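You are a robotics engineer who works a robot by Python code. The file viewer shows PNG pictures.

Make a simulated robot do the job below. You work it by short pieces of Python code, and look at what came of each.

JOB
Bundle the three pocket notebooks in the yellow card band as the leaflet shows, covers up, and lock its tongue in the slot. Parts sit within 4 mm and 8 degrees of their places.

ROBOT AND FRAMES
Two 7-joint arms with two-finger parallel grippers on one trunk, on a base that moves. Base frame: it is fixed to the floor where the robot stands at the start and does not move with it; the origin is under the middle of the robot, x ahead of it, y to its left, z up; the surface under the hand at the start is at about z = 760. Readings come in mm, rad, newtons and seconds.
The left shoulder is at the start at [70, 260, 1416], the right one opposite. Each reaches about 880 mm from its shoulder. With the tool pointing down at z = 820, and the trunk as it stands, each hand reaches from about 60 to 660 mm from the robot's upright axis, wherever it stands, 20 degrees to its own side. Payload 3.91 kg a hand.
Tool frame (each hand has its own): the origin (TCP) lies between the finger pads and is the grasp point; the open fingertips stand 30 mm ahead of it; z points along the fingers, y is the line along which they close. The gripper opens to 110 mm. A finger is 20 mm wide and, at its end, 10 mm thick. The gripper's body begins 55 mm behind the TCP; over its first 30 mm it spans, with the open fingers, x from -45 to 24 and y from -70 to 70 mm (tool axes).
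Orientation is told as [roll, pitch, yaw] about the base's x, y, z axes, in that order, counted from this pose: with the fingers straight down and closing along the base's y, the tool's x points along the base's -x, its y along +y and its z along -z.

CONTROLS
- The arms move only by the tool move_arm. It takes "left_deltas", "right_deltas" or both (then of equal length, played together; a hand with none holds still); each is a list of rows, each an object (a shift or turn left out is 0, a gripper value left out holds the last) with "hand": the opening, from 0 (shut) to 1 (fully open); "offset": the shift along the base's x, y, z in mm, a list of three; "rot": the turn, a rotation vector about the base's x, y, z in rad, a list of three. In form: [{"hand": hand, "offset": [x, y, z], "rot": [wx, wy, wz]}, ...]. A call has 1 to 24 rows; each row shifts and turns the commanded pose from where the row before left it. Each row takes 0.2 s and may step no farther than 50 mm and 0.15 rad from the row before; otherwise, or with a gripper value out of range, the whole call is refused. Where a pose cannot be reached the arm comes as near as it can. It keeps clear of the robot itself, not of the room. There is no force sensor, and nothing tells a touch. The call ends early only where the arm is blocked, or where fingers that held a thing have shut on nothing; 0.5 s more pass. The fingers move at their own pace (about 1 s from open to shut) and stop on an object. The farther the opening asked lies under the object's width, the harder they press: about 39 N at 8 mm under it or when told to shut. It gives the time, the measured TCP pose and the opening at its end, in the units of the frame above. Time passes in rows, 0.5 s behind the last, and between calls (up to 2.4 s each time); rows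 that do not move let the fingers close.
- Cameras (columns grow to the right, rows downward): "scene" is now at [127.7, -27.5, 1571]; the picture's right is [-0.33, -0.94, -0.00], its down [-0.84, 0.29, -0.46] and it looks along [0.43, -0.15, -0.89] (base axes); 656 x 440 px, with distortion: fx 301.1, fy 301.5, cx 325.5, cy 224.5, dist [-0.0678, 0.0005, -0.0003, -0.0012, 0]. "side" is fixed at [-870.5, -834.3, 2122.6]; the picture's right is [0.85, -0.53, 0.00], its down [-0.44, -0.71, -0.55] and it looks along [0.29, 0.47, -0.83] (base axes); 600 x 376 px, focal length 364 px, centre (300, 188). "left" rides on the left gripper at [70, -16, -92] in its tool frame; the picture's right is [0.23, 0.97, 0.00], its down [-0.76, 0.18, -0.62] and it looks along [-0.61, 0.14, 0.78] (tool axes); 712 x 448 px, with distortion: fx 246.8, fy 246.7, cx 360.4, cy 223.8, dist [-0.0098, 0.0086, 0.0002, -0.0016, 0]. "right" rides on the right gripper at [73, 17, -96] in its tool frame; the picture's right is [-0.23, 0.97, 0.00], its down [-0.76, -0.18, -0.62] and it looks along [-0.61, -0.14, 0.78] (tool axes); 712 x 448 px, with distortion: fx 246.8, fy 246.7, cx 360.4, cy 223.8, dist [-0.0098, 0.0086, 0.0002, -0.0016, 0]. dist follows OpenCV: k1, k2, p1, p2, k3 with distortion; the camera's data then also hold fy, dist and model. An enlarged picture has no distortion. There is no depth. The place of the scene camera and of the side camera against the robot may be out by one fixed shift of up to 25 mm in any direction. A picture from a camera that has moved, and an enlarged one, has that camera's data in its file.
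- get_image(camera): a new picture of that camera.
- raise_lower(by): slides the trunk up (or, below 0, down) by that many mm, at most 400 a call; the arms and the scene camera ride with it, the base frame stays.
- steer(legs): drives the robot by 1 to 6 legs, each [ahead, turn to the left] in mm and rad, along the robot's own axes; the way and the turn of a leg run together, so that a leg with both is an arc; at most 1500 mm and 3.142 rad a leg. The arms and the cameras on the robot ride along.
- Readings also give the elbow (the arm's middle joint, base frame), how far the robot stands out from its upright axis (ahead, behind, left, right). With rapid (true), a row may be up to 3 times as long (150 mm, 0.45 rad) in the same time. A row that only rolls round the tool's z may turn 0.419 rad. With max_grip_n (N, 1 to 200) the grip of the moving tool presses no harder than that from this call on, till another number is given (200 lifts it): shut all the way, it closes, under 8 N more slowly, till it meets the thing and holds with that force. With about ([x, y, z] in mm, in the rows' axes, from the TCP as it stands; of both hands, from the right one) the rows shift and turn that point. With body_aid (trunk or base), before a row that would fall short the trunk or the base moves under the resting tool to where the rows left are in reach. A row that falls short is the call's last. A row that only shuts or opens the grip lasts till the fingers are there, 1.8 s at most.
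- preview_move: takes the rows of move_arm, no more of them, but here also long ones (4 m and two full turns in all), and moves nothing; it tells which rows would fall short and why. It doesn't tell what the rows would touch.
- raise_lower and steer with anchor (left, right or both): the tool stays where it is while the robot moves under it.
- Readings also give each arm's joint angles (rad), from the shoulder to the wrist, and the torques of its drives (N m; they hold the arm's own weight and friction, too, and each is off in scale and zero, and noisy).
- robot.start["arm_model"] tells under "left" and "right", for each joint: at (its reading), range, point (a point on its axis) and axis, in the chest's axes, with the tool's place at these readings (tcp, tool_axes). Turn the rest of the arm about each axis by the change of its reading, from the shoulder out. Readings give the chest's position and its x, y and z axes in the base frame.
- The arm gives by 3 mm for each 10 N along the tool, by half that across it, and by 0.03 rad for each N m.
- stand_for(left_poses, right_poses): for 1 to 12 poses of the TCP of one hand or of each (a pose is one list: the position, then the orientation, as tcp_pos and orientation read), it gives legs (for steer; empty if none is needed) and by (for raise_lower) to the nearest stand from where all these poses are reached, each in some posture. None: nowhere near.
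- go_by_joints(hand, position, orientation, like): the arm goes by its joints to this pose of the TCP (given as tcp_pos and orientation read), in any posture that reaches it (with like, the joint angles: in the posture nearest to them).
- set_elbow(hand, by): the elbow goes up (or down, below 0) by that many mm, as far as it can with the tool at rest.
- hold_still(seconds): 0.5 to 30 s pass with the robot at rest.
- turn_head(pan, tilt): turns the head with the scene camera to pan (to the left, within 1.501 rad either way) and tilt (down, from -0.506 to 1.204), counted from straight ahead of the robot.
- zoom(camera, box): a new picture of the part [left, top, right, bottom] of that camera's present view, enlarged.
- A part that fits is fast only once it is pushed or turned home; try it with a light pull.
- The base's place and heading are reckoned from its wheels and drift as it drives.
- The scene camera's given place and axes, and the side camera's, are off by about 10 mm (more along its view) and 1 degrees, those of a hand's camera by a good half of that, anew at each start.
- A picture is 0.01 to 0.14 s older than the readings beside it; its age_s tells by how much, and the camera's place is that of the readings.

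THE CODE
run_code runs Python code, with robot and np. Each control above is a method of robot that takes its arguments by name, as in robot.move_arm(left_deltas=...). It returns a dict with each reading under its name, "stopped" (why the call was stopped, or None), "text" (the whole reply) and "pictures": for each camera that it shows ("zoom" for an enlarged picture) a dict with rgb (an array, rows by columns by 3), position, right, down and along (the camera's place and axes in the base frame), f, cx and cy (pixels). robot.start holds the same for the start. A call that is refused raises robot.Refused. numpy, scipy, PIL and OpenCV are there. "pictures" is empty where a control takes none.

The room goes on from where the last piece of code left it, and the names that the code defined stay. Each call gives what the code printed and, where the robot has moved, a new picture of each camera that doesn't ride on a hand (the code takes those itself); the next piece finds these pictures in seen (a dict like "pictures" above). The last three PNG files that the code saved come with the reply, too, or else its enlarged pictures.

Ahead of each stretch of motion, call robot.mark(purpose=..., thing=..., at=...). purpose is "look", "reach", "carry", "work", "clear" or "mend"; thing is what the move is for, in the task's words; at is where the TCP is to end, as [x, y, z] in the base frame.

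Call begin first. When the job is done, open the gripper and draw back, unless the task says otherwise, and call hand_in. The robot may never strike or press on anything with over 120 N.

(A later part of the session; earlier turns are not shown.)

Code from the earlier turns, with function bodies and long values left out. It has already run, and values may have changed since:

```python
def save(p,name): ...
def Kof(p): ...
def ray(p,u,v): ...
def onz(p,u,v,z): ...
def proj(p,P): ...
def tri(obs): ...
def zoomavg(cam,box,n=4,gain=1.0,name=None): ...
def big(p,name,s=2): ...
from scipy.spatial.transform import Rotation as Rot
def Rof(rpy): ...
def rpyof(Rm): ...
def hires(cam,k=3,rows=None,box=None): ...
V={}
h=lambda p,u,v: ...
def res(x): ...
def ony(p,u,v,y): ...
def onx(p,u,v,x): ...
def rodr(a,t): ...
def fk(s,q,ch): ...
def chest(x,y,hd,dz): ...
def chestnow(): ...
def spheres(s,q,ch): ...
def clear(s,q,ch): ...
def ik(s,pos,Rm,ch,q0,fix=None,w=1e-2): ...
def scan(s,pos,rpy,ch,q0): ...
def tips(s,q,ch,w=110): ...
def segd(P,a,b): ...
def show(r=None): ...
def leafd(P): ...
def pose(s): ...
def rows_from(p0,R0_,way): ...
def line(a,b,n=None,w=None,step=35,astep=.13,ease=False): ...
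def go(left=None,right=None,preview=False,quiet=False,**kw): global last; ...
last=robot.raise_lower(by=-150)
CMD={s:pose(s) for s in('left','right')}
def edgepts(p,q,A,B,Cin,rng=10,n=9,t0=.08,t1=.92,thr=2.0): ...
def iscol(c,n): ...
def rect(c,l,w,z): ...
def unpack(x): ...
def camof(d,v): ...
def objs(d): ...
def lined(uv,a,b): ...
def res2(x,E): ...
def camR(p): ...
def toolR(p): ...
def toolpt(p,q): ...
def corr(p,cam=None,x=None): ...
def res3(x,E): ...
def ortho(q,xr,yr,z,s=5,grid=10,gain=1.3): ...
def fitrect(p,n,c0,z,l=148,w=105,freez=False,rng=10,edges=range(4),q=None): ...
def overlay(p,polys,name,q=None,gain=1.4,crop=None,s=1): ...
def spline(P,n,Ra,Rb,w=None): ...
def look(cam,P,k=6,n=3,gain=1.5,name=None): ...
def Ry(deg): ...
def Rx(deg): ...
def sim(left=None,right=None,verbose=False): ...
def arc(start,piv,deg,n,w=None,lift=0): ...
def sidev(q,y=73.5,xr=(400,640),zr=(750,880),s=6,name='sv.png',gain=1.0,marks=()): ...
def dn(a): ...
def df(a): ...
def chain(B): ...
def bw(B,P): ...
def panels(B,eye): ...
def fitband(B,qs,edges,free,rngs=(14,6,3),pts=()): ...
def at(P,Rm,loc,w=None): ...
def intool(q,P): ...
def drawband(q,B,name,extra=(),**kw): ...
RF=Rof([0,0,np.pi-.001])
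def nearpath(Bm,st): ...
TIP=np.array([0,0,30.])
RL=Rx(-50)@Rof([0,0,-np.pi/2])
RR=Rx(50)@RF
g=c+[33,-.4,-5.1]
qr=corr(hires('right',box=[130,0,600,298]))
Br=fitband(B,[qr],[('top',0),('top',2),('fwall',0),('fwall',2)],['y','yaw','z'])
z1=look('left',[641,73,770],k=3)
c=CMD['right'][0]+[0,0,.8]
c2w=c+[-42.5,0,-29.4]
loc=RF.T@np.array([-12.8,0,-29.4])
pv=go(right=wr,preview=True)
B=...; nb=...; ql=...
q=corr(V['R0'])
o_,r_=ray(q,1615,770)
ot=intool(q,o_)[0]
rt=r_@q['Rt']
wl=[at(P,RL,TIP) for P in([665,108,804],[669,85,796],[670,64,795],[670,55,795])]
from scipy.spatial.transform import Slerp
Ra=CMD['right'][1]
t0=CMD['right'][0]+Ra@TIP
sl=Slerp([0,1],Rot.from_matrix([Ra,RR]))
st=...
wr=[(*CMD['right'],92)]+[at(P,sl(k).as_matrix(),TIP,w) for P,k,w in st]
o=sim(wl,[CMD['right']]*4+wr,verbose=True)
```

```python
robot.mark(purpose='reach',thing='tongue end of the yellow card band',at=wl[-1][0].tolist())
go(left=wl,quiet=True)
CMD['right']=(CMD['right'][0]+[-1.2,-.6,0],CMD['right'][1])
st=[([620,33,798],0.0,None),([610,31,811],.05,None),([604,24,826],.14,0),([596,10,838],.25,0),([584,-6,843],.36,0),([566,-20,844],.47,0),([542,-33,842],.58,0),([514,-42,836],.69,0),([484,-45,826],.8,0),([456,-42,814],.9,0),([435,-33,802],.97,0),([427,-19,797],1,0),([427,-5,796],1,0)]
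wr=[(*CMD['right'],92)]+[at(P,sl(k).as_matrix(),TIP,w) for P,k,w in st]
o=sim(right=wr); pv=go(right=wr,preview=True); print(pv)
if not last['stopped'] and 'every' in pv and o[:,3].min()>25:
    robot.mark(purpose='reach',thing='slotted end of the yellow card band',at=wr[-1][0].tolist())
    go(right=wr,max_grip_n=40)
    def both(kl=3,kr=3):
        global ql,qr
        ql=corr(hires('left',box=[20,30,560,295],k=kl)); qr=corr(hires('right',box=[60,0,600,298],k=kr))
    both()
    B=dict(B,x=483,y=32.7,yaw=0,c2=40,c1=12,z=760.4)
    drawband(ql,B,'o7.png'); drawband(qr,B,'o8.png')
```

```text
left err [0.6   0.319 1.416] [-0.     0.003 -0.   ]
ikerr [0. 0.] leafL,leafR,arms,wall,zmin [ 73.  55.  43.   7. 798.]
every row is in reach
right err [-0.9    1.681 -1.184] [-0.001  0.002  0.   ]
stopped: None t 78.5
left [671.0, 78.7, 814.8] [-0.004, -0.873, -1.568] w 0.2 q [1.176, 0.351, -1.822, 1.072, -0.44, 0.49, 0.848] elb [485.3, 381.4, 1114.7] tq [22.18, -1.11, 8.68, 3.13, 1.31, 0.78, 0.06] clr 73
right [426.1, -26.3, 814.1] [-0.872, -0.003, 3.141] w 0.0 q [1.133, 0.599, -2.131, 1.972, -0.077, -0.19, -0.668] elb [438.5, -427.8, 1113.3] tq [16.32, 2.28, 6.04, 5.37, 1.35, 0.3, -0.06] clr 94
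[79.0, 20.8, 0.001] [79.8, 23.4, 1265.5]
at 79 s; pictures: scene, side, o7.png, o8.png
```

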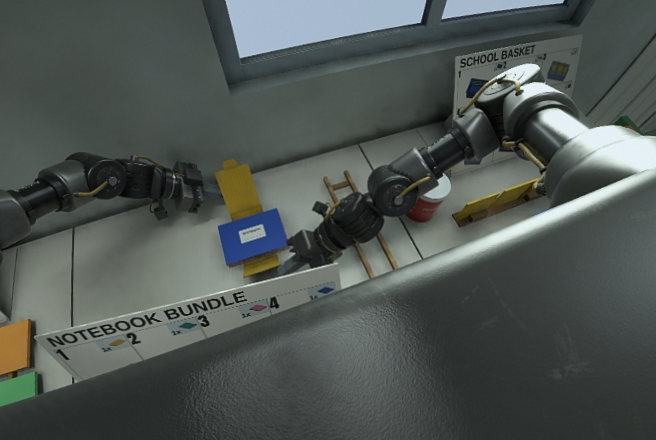

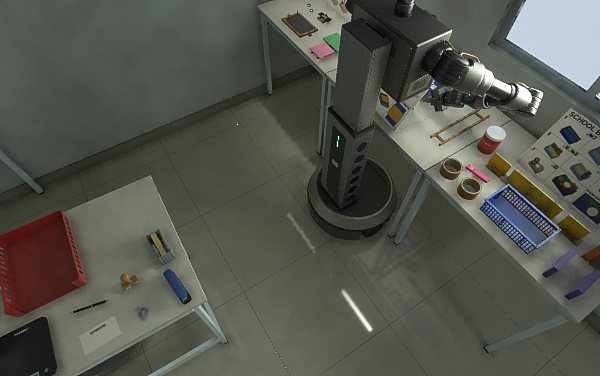

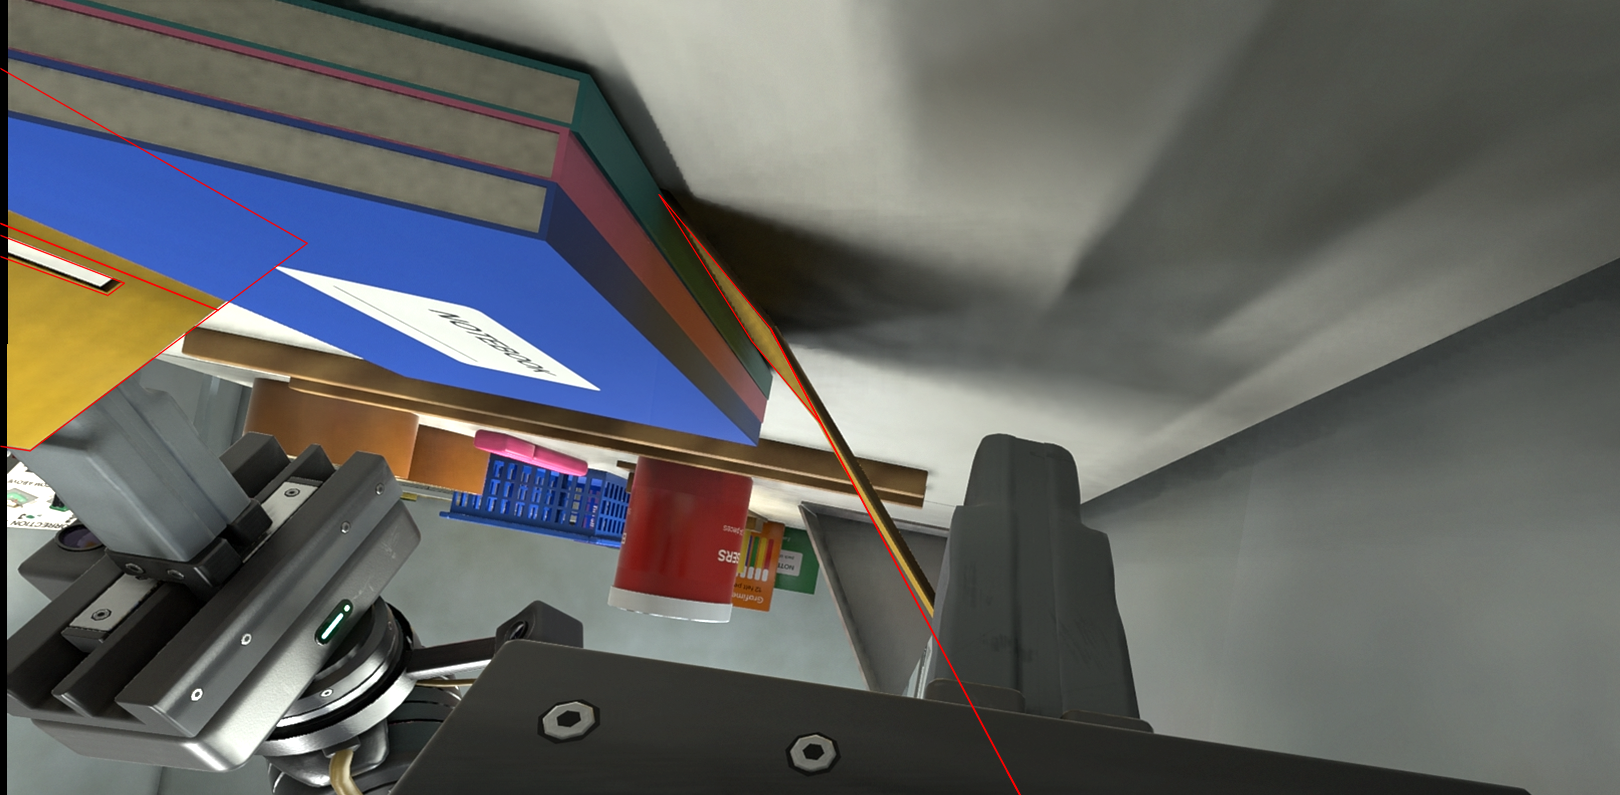

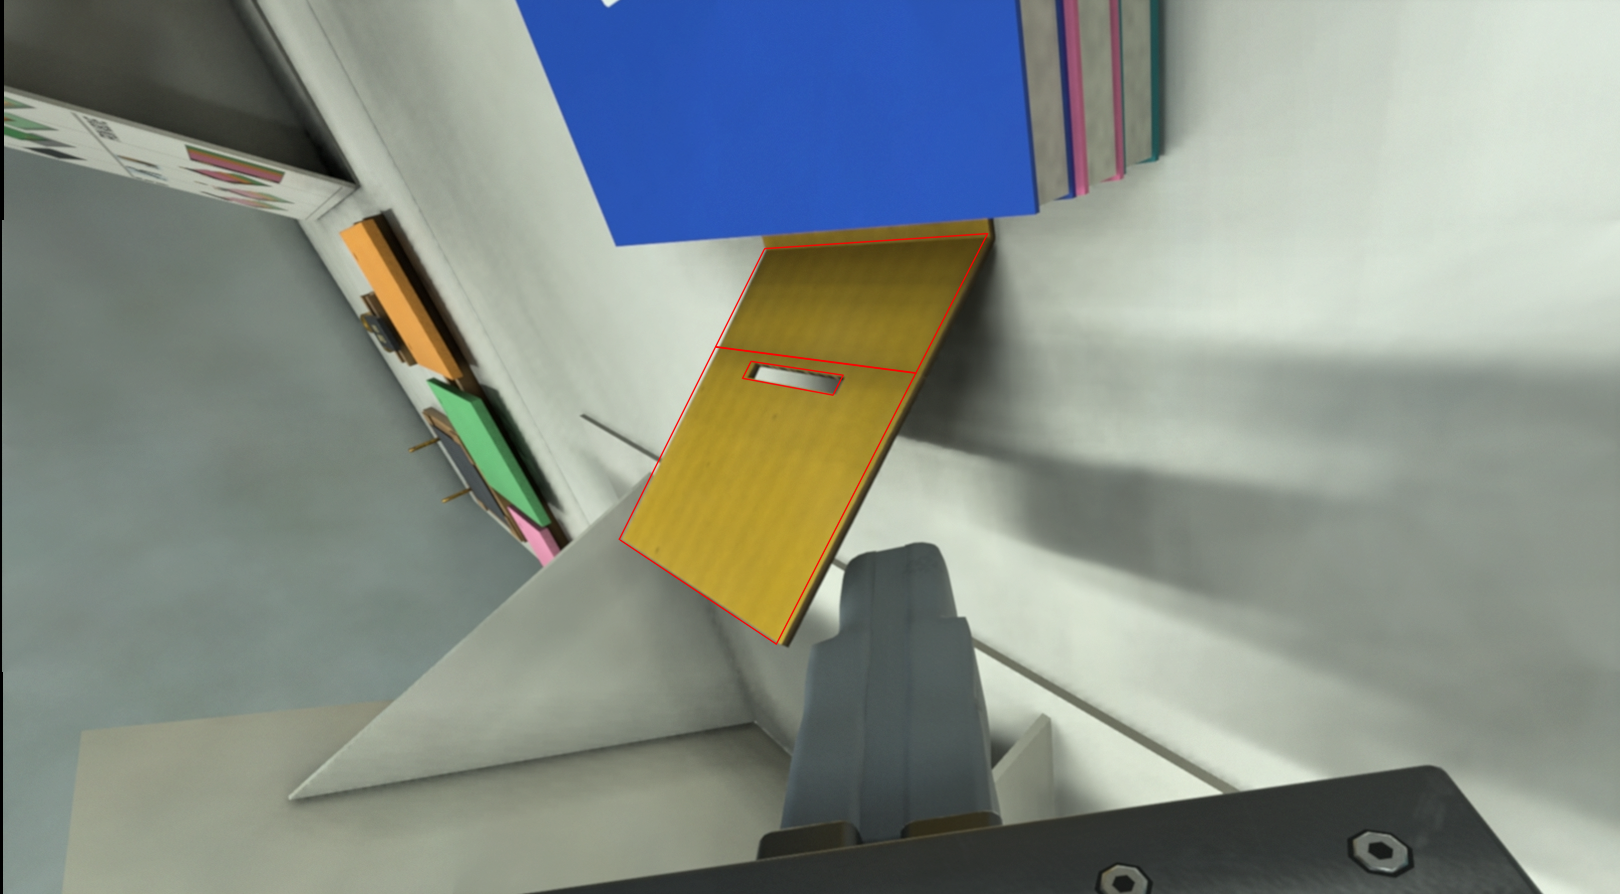

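```python
NE=[('flap',0),('flap',1),('flap',2),('nwall',0),('nwall',2)]
Br=fitband(B,[qr],NE,['x','y','yaw','c3','z'],rngs=(8,5,3))
nb=fitrect(qr,'blue',[544,32.7,0],785,freez=True,q=qr,rng=16); print('blue from c3',nb[0]-Br['x'],nb[1]-Br['y'])
def tipof(q): return q['tcp']+q['Rt']@TIP
print(tipof(qr))
CMD['right']=(qr['tcp'].copy(),RR)
off=np.array([Br['x']-483,Br['y']-33,Br['z']-760.7])
wr=[at(np.array([x_,-3.5,z_])+off,RR,TIP) for x_,z_ in[(433,797),(439,801),(446,805.5),(454,809.5),(463,814),(472,820),(481,821),(490,818)]]
o=sim(right=wr); pv=go(right=wr,preview=True); print(pv,off)
if 'every' in pv and np.abs(off).max()<2.5:
    robot.mark(purpose='work',thing='slotted end of the yellow card band',at=at([505,-3.5,799],RR,TIP)[0].tolist())
    go(right=wr)
    both()
    B=dict(Br,c3=92,c4=28)
    drawband(ql,B,'o7.png'); drawband(qr,B,'o8.png'); sidev(qr,y=B['y']-40,xr=(440,580),zr=(750,860),s=8,gain=1.4)
```

```text
{'x': 482.715, 'y': 31.936, 'yaw': -0.004, 'c3': 52.981, 'c4': 0.0, 'c2': 40.0, 'c1': 12.0, 'c0': 0.0, 'z': 759.789} [('r', 'flap', 0, 15), ('r', 'flap', 1, 15), ('r', 'flap', 2, 15), ('r', 'nwall', 0, 15), ('r', 'nwall', 2, 15)] med 0.21
blue [543.627  31.879  -0.008 785.108] edges [(1, 4), (2, 21), (3, 9)] med 0.12
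blue from c3 60.912428910860854 -0.05684847896693057
[426.046  -3.328 794.806]
ikerr [0. 0.] leafL,leafR,arms,wall,zmin [ 73.  98. 177.   6. 799.]
every row is in reach [-0.285 -1.064 -0.911]
right err [ 1.385 -1.054  0.327] [-0.001  0.004  0.001]
stopped: None t 80.5
left [670.9, 78.4, 814.8] [-0.004, -0.873, -1.568] w 0.2 q [1.176, 0.351, -1.822, 1.07, -0.44, 0.492, 0.846] elb [485.3, 381.4, 1114.7] tq [22.2, -1.63, 7.91, 2.18, 1.26, 0.86, 0.18] clr 74
right [491.1, -28.6, 836.7] [-0.872, -0.005, 3.142] w 0.0 q [1.241, 0.579, -2.1, 1.862, -0.147, -0.038, -0.569] elb [455.1, -421.5, 1146.5] tq [19.04, 1.44, 6.96, 3.7, 1.51, 0.17, -0.06] clr 135
[79.0, 20.8, 0.001] [79.8, 22.9, 1265.8]
at 81 s; pictures: scene, side, o7.png, o8.png, sv.png
```

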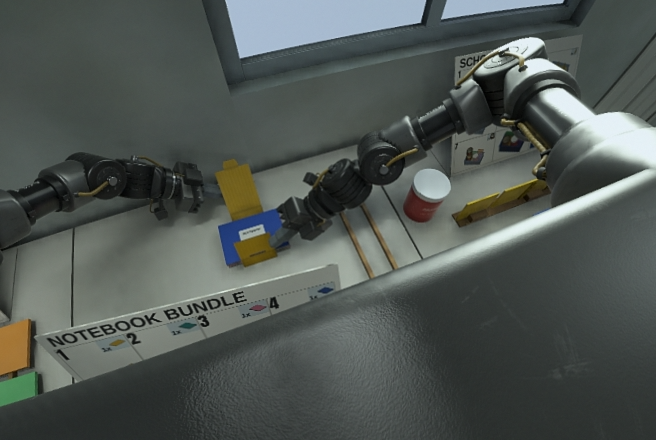

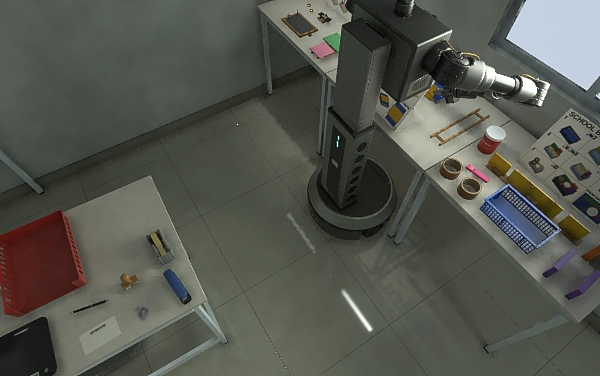

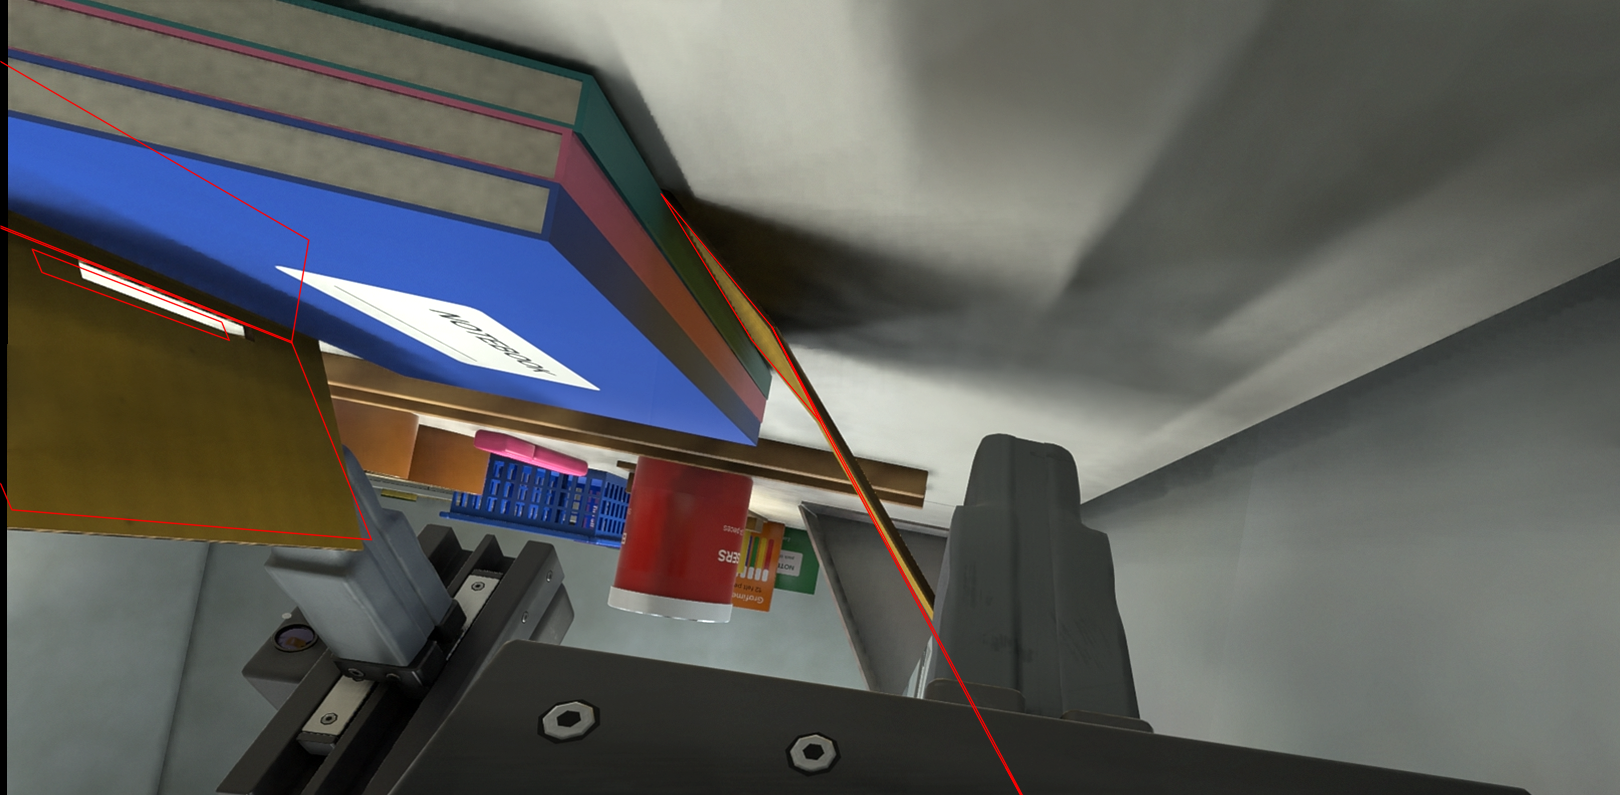

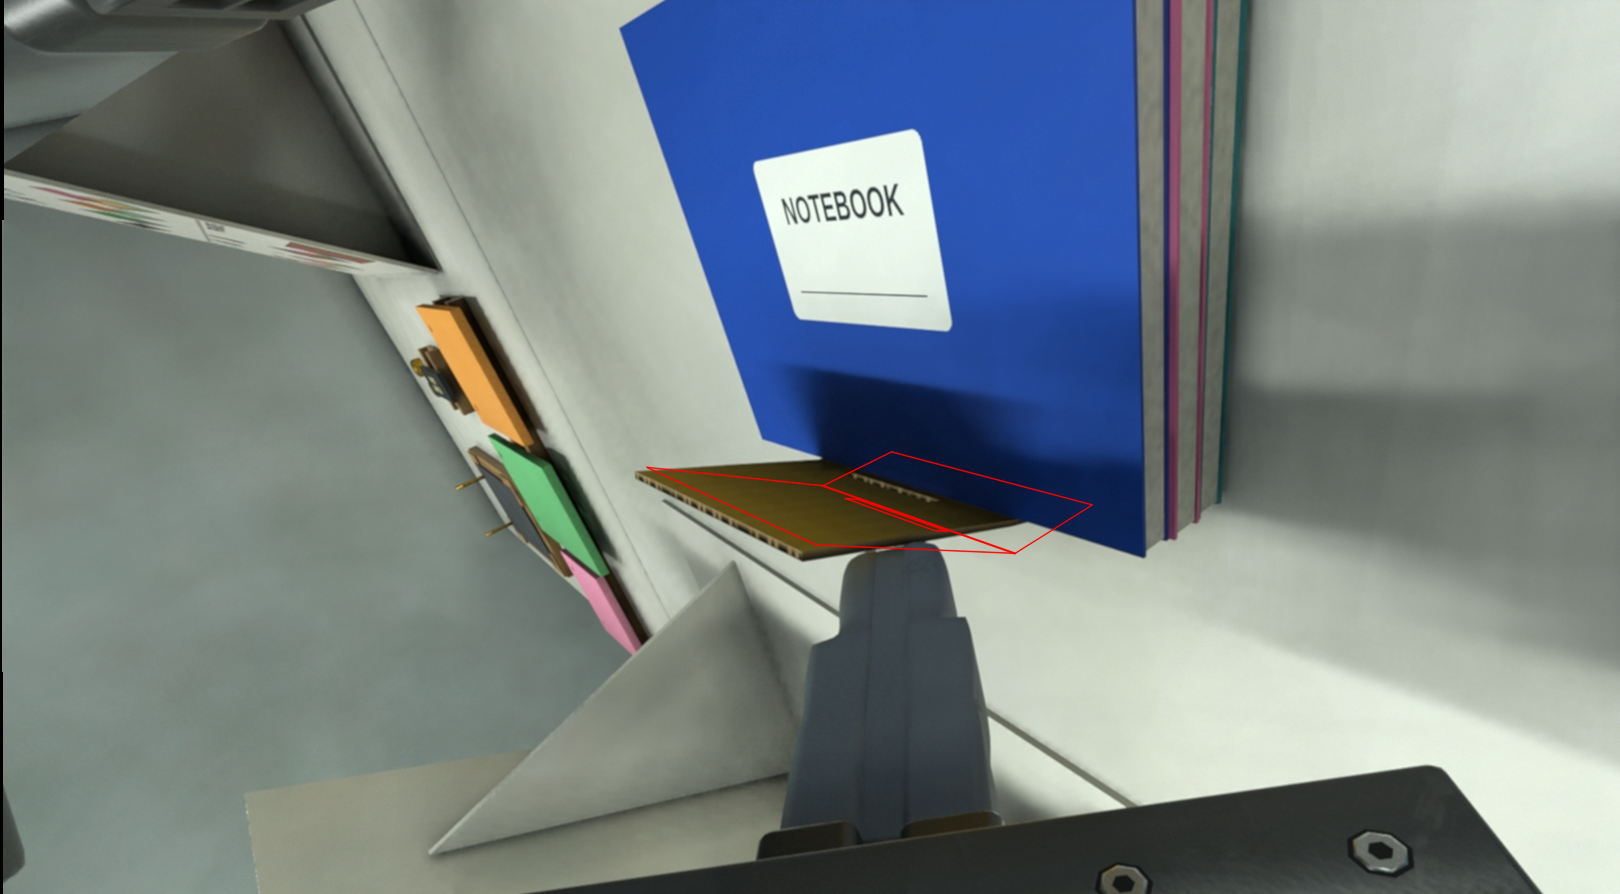

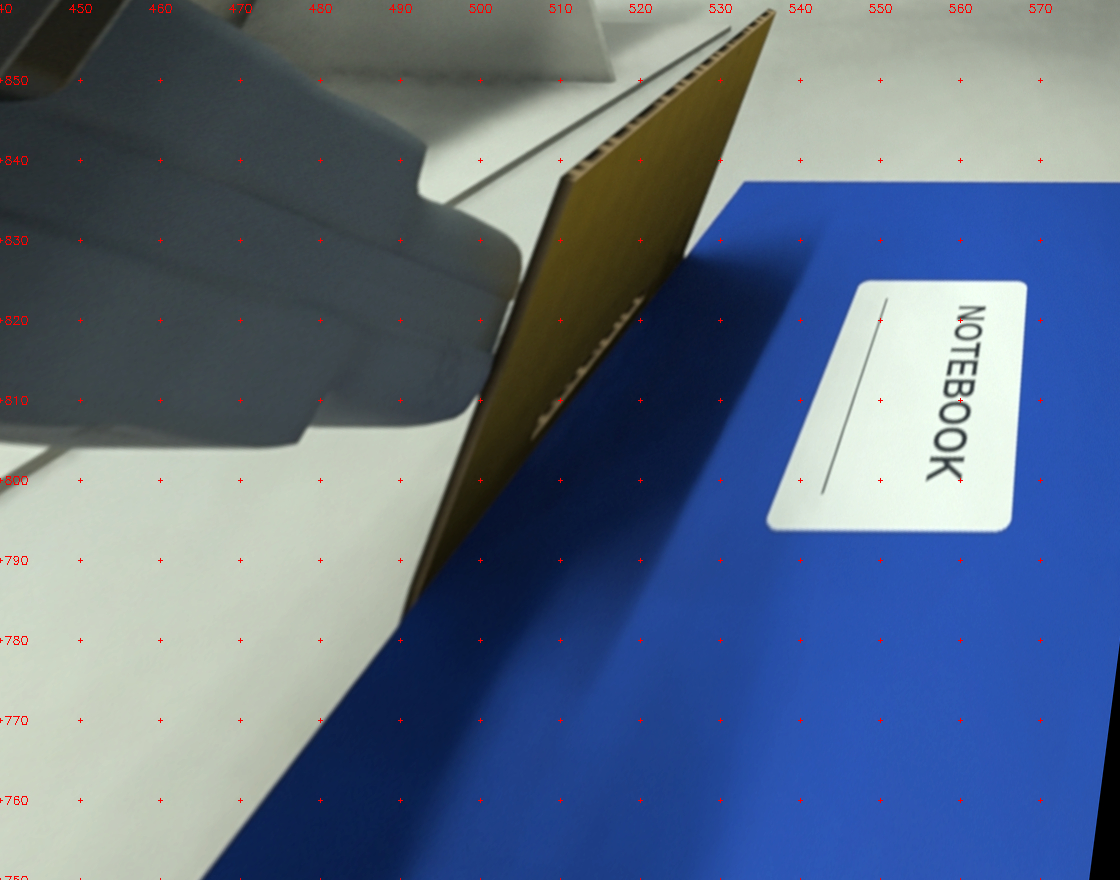

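```python
Br=fitband(dict(B,c3=109,c4=1),[qr],[('flap',0),('flap',1),('flap',2)],['y','c3','c4'],rngs=(12,6,3))
nb=fitrect(qr,'blue',[544,32,0],785,freez=True,q=qr,rng=16)
nbl=fitrect(ql,'blue',[544,32,0],785,freez=True,q=ql,rng=16)
print(tipof(ql),ony(ql,663,190,72.3),ony(ql,776,327,72.3),ony(ql,930,592,72.3))
CMD['left']=(ql['tcp'].copy(),RL)
xs_=nbl[0]+52.5
wl=[at(P,RL,TIP) for P in[(662,56,798),(650,57,801),(638,58.5,801),(627,60.5,797),(618,62,790),(612,62.5,784),(xs_+12.8,62.5,781),(xs_+11.8,62.5,780)]]
o=sim(left=wl); pv=go(left=wl,preview=True); print(pv)
if 'every' in pv and 595<xs_<598.5:
    robot.mark(purpose='work',thing='far wall of the yellow card band',at=wl[-1][0].tolist())
    go(left=wl)
    both()
    B=dict(Br,c2=88,c1=5)
    drawband(ql,B,'o7.png'); sidev(ql,y=B['y']+40,xr=(470,660),zr=(750,870),s=7,gain=1.4)
```

```text
{'x': 482.715, 'y': 30.424, 'yaw': -0.004, 'c3': 109.92, 'c4': 0.03, 'c2': 40.0, 'c1': 12.0, 'c0': 0.0, 'z': 759.789} [('r', 'flap', 0, 14), ('r', 'flap', 1, 15)] med 0.19
blue [545.21   31.578  -0.007 785.427] edges [(0, 2), (1, 16), (2, 21), (3, 21)] med 0.13
blue [544.12   32.77   -0.013 785.272] edges [(0, 20), (1, 21), (2, 14), (3, 12)] med 0.17
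[670.827  55.42  795.515] [596.944  72.3   760.007] [620.07   72.3   779.575] [655.857  72.3   822.098]
ikerr [0. 0.] leafL,leafR,arms,wall,zmin [ 73. 135. 159.  15. 782.]
every row is in reach
left err [-0.52  -0.381  0.916] [-0.     0.003  0.002]
stopped: None t 82.4
left [607.9, 85.1, 800.2] [-0.004, -0.873, -1.566] w 0.2 q [1.124, 0.471, -1.836, 1.342, -0.374, 0.314, 0.86] elb [464.6, 428.0, 1105.4] tq [18.77, -0.9, 6.87, 2.5, 0.9, 0.6, 0.12] clr 75
right [490.8, -28.7, 836.9] [-0.872, -0.003, 3.142] w 0.0 q [1.243, 0.579, -2.1, 1.866, -0.147, -0.04, -0.569] elb [459.3, -421.2, 1142.3] tq [18.7, 1.46, 6.82, 3.57, 1.59, 0.19, -0.06] clr 134
[79.0, 20.8, 0.001] [79.5, 22.9, 1265.2]
at 82 s; pictures: scene, side, o7.png, sv.png
```

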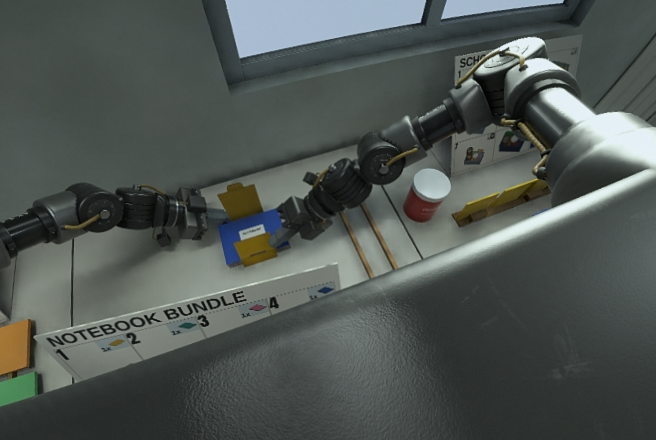

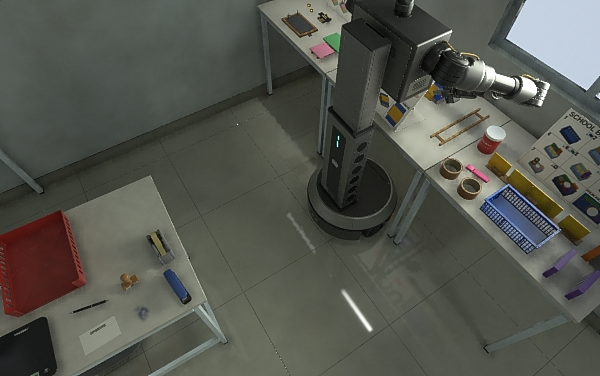

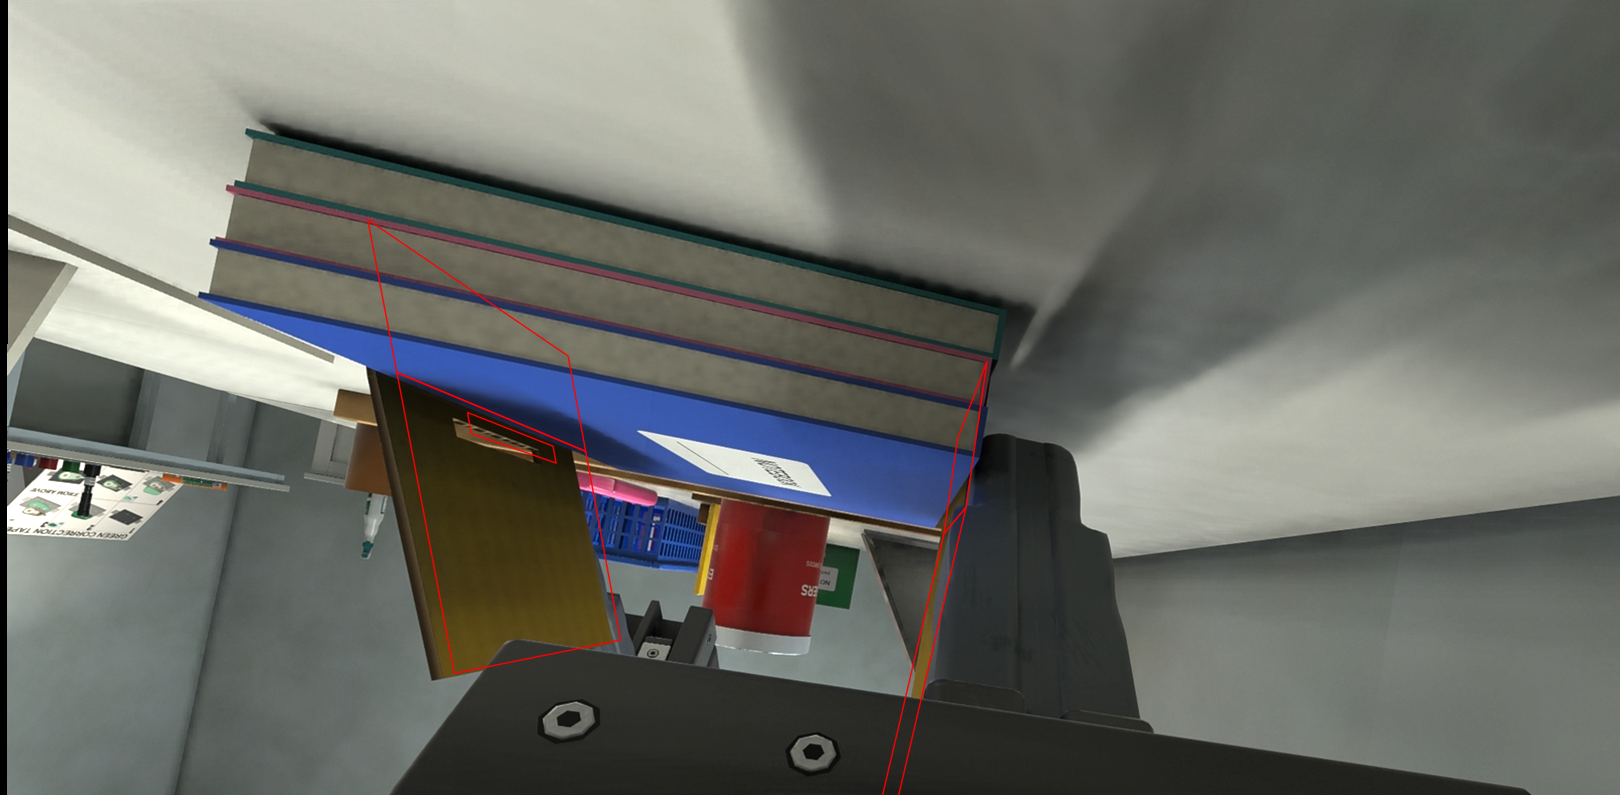

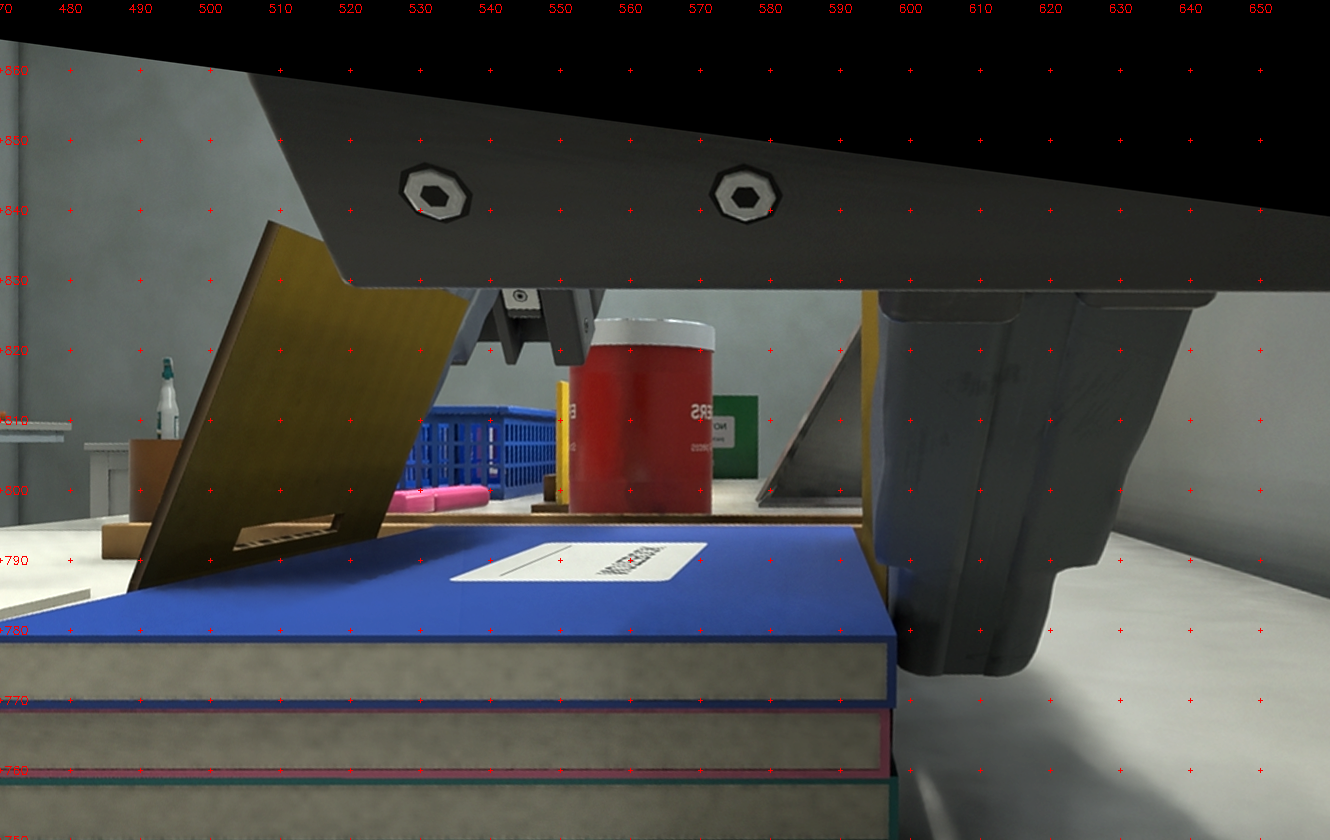

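```python
Bl=fitband(dict(B,x=481,c3=110,c4=0,c2=90,c1=0,y=32,yaw=.01),[ql],[('flap',0),('flap',1),('flap',2),('top',2)],['x','y','yaw','c3','c4'],rngs=(22,12,6,3))
nbl=fitrect(ql,'blue',[543.5,32,0],785,freez=True,q=ql,rng=20)
Br=fitband(dict(Bl),[qr],[('flap',0),('flap',1),('flap',2)],['y','yaw','c3','c4'],rngs=(22,12,6,3))
nb=fitrect(qr,'blue',[544,32,0],785,freez=True,q=qr,rng=16)
print(tipof(ql),tipof(qr))
drawband(ql,Bl,'o7.png',[rect(nbl[:3],148,105,nbl[3])]); drawband(qr,Br,'o8.png',[rect(nb[:3],148,105,nb[3])])
z1=look('scene',[540,32,800],k=6,name='z3.png')
```

```text
{'x': 483.478, 'y': 38.199, 'yaw': -0.027, 'c3': 108.557, 'c4': 2.783, 'c2': 90.0, 'c1': 0.0, 'c0': 0.0, 'z': 759.789} [('l', 'flap', 0, 15), ('l', 'flap', 1, 6), ('l', 'flap', 2, 15), ('l', 'top', 2, 7)] med 0.07
blue [542.581  31.667  -0.008 785.839] edges [(0, 20), (1, 21), (2, 21), (3, 21)] med 0.23
{'x': 483.478, 'y': 31.46, 'yaw': -0.004, 'c3': 106.322, 'c4': 4.784, 'c2': 90.0, 'c1': 0.0, 'c0': 0.0, 'z': 759.789} [('r', 'flap', 0, 15), ('r', 'flap', 1, 15), ('r', 'flap', 2, 15)] med 0.14
blue [544.398  30.972  -0.003 785.335] edges [(0, 3), (1, 16), (2, 21), (3, 21)] med 0.23
[607.848  62.109 780.928] [490.739  -5.71  817.627]
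at 82 s; pictures: o7.png, o8.png, z3.png
```

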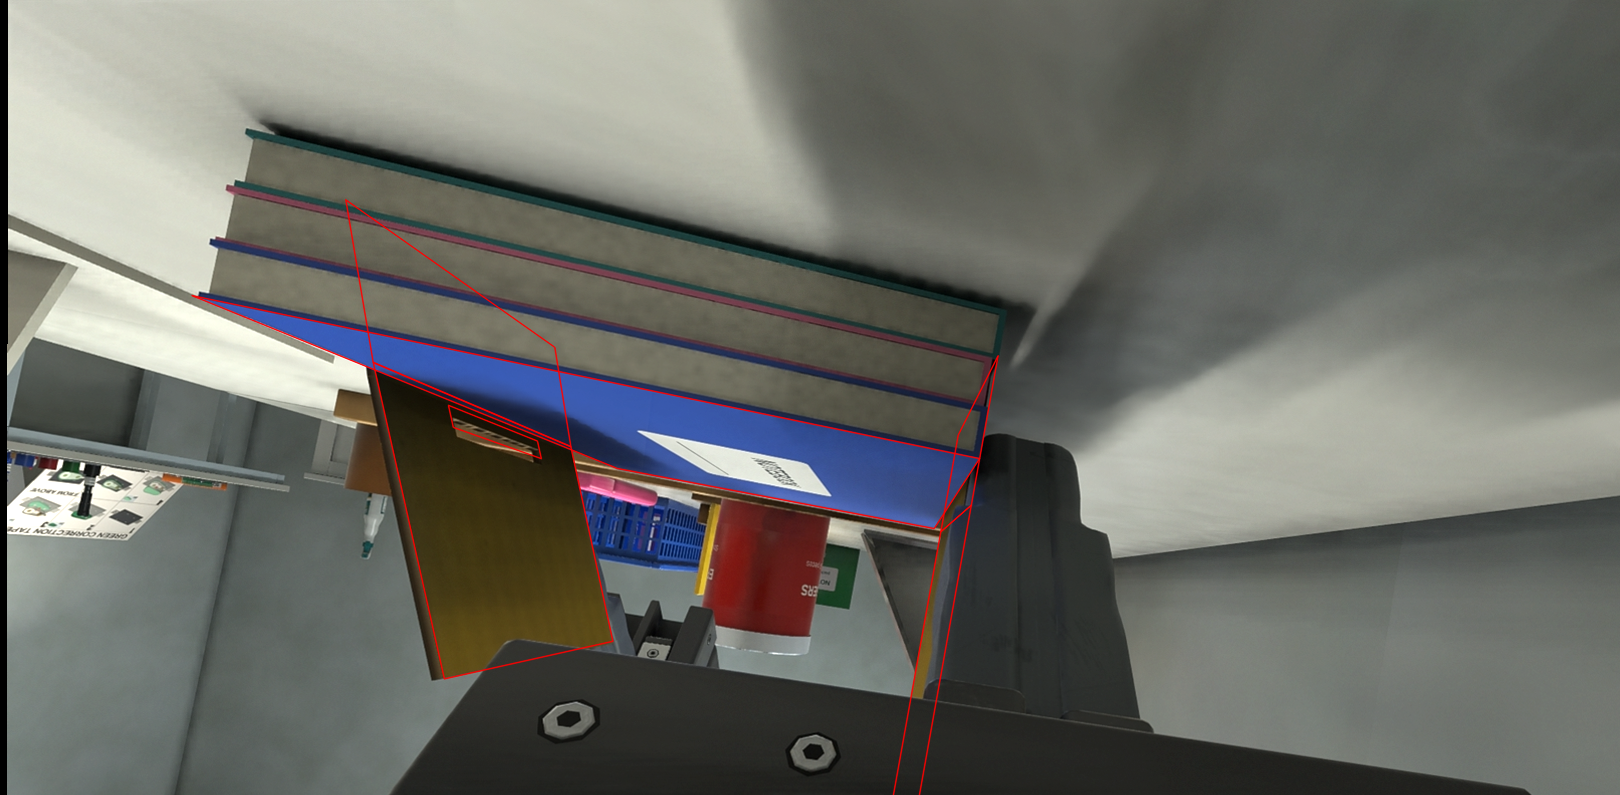

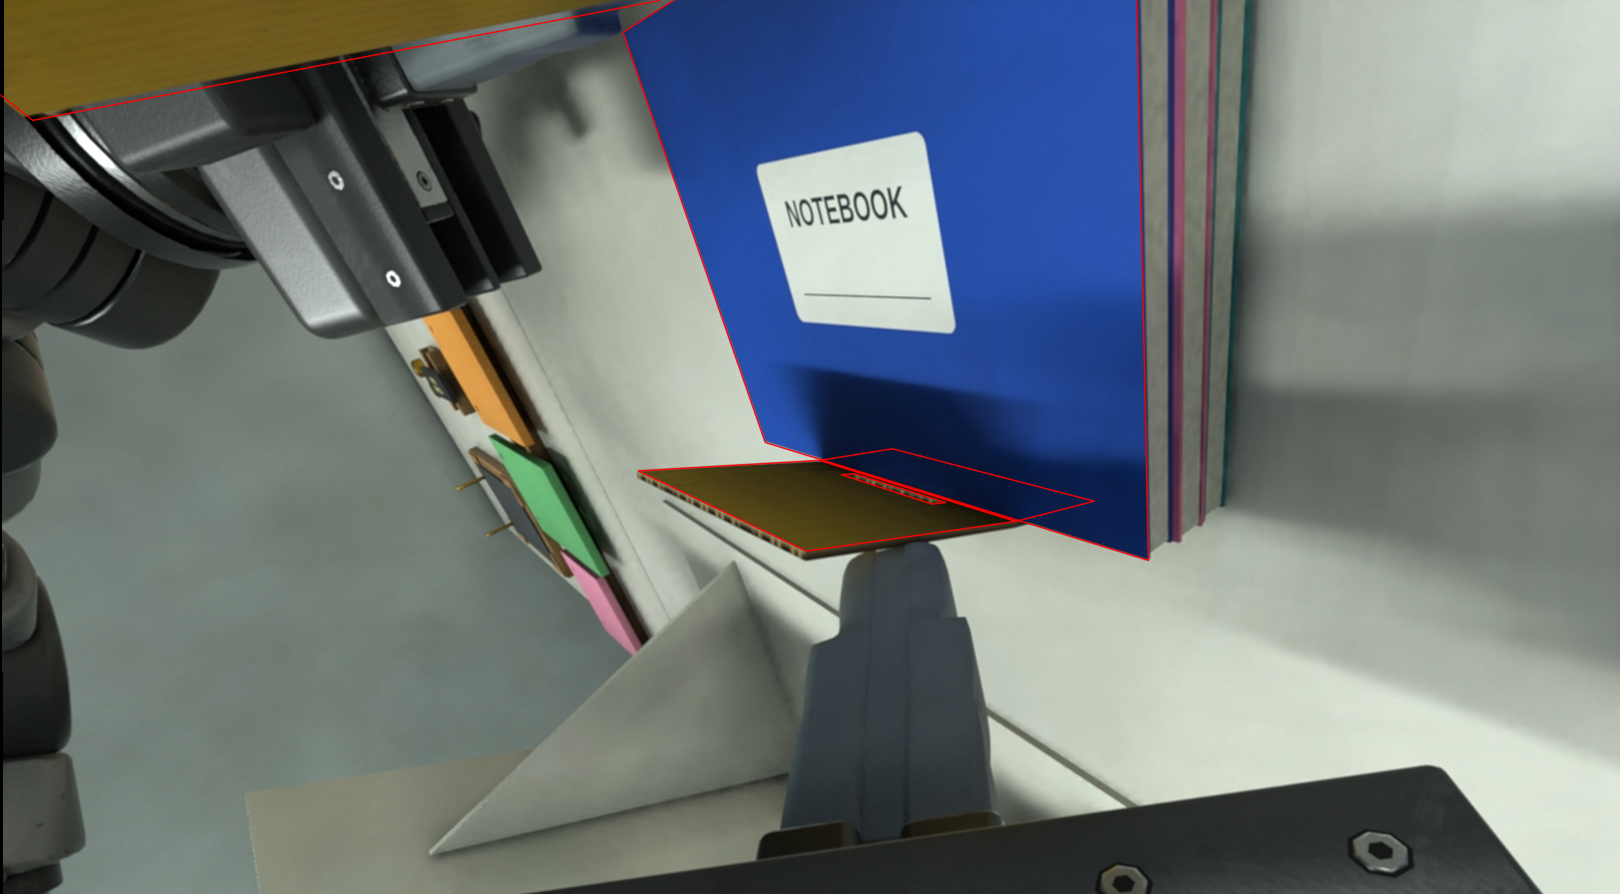

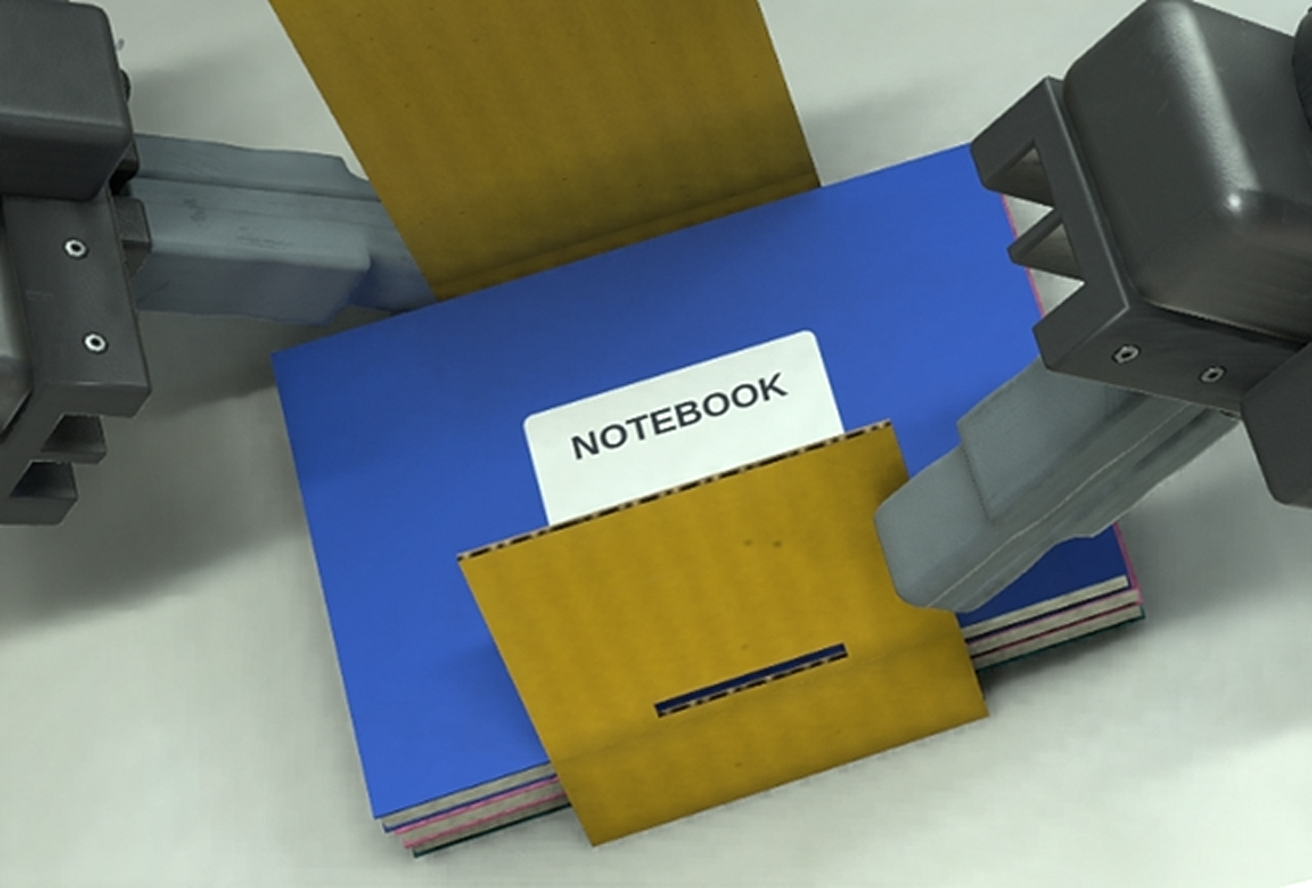

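```python
CMD['right']=(CMD['right'][0]+[1.1,-1,.5],RR)
wr=[at(P,RR,TIP) for P in[(494,-5.2,816.7),(498,-4.7,814.8),(501.5,-4.2,812.3),(504.5,-3.8,809),(507,-3.6,805),(508.5,-3.6,800.5),(509,-3.6,796.5)]]
robot.mark(purpose='work',thing='slotted end of the yellow card band',at=wr[-1][0].tolist())
go(right=wr)
both()
Br=fitband(dict(Br,c3=105,c4=68),[qr],[('flap',0),('flap',1),('flap',2)],['y','yaw','c3','c4'],rngs=(22,12,6,3))
nb=fitrect(qr,'blue',[544,31,0],785,freez=True,q=qr,rng=16); print(tipof(qr))
drawband(qr,Br,'o8.png',[rect(nb[:3],148,105,nb[3])]); sidev(ql,y=72,xr=(470,660),zr=(750,870),s=7,gain=1.4)
z1=look('scene',[540,32,800],k=6,name='z3.png')
```

```text
right err [-0.2   -0.719  0.216] [-0.001  0.002  0.   ]
stopped: None t 84.1
left [608.2, 85.4, 800.1] [-0.007, -0.871, -1.567] w 0.2 q [1.126, 0.469, -1.836, 1.342, -0.375, 0.314, 0.86] elb [464.6, 428.0, 1105.4] tq [19.86, -1.39, 7.49, 4.22, 1.03, 1.11, 0.17] clr 75
right [508.8, -27.3, 816.0] [-0.872, -0.003, 3.141] w 0.0 q [1.211, 0.546, -2.091, 1.754, -0.14, 0.026, -0.586] elb [460.4, -410.9, 1132.5] tq [17.97, -0.12, 6.49, 4.04, 1.58, 0.31, -0.15] clr 157
[79.0, 20.8, 0.001] [79.6, 23.3, 1265.6]
{'x': 483.478, 'y': 30.802, 'yaw': -0.008, 'c3': 106.956, 'c4': 59.558, 'c2': 90.0, 'c1': 0.0, 'c0': 0.0, 'z': 759.789} [('r', 'flap', 0, 15), ('r', 'flap', 1, 15), ('r', 'flap', 2, 6)] med 0.07
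blue [543.691  31.837  -0.006 784.291] edges [(0, 19), (1, 21), (2, 8), (3, 18)] med 0.20
[508.778  -4.333 796.7  ]
at 84 s; pictures: scene, side, o8.png, sv.png, z3.png
```

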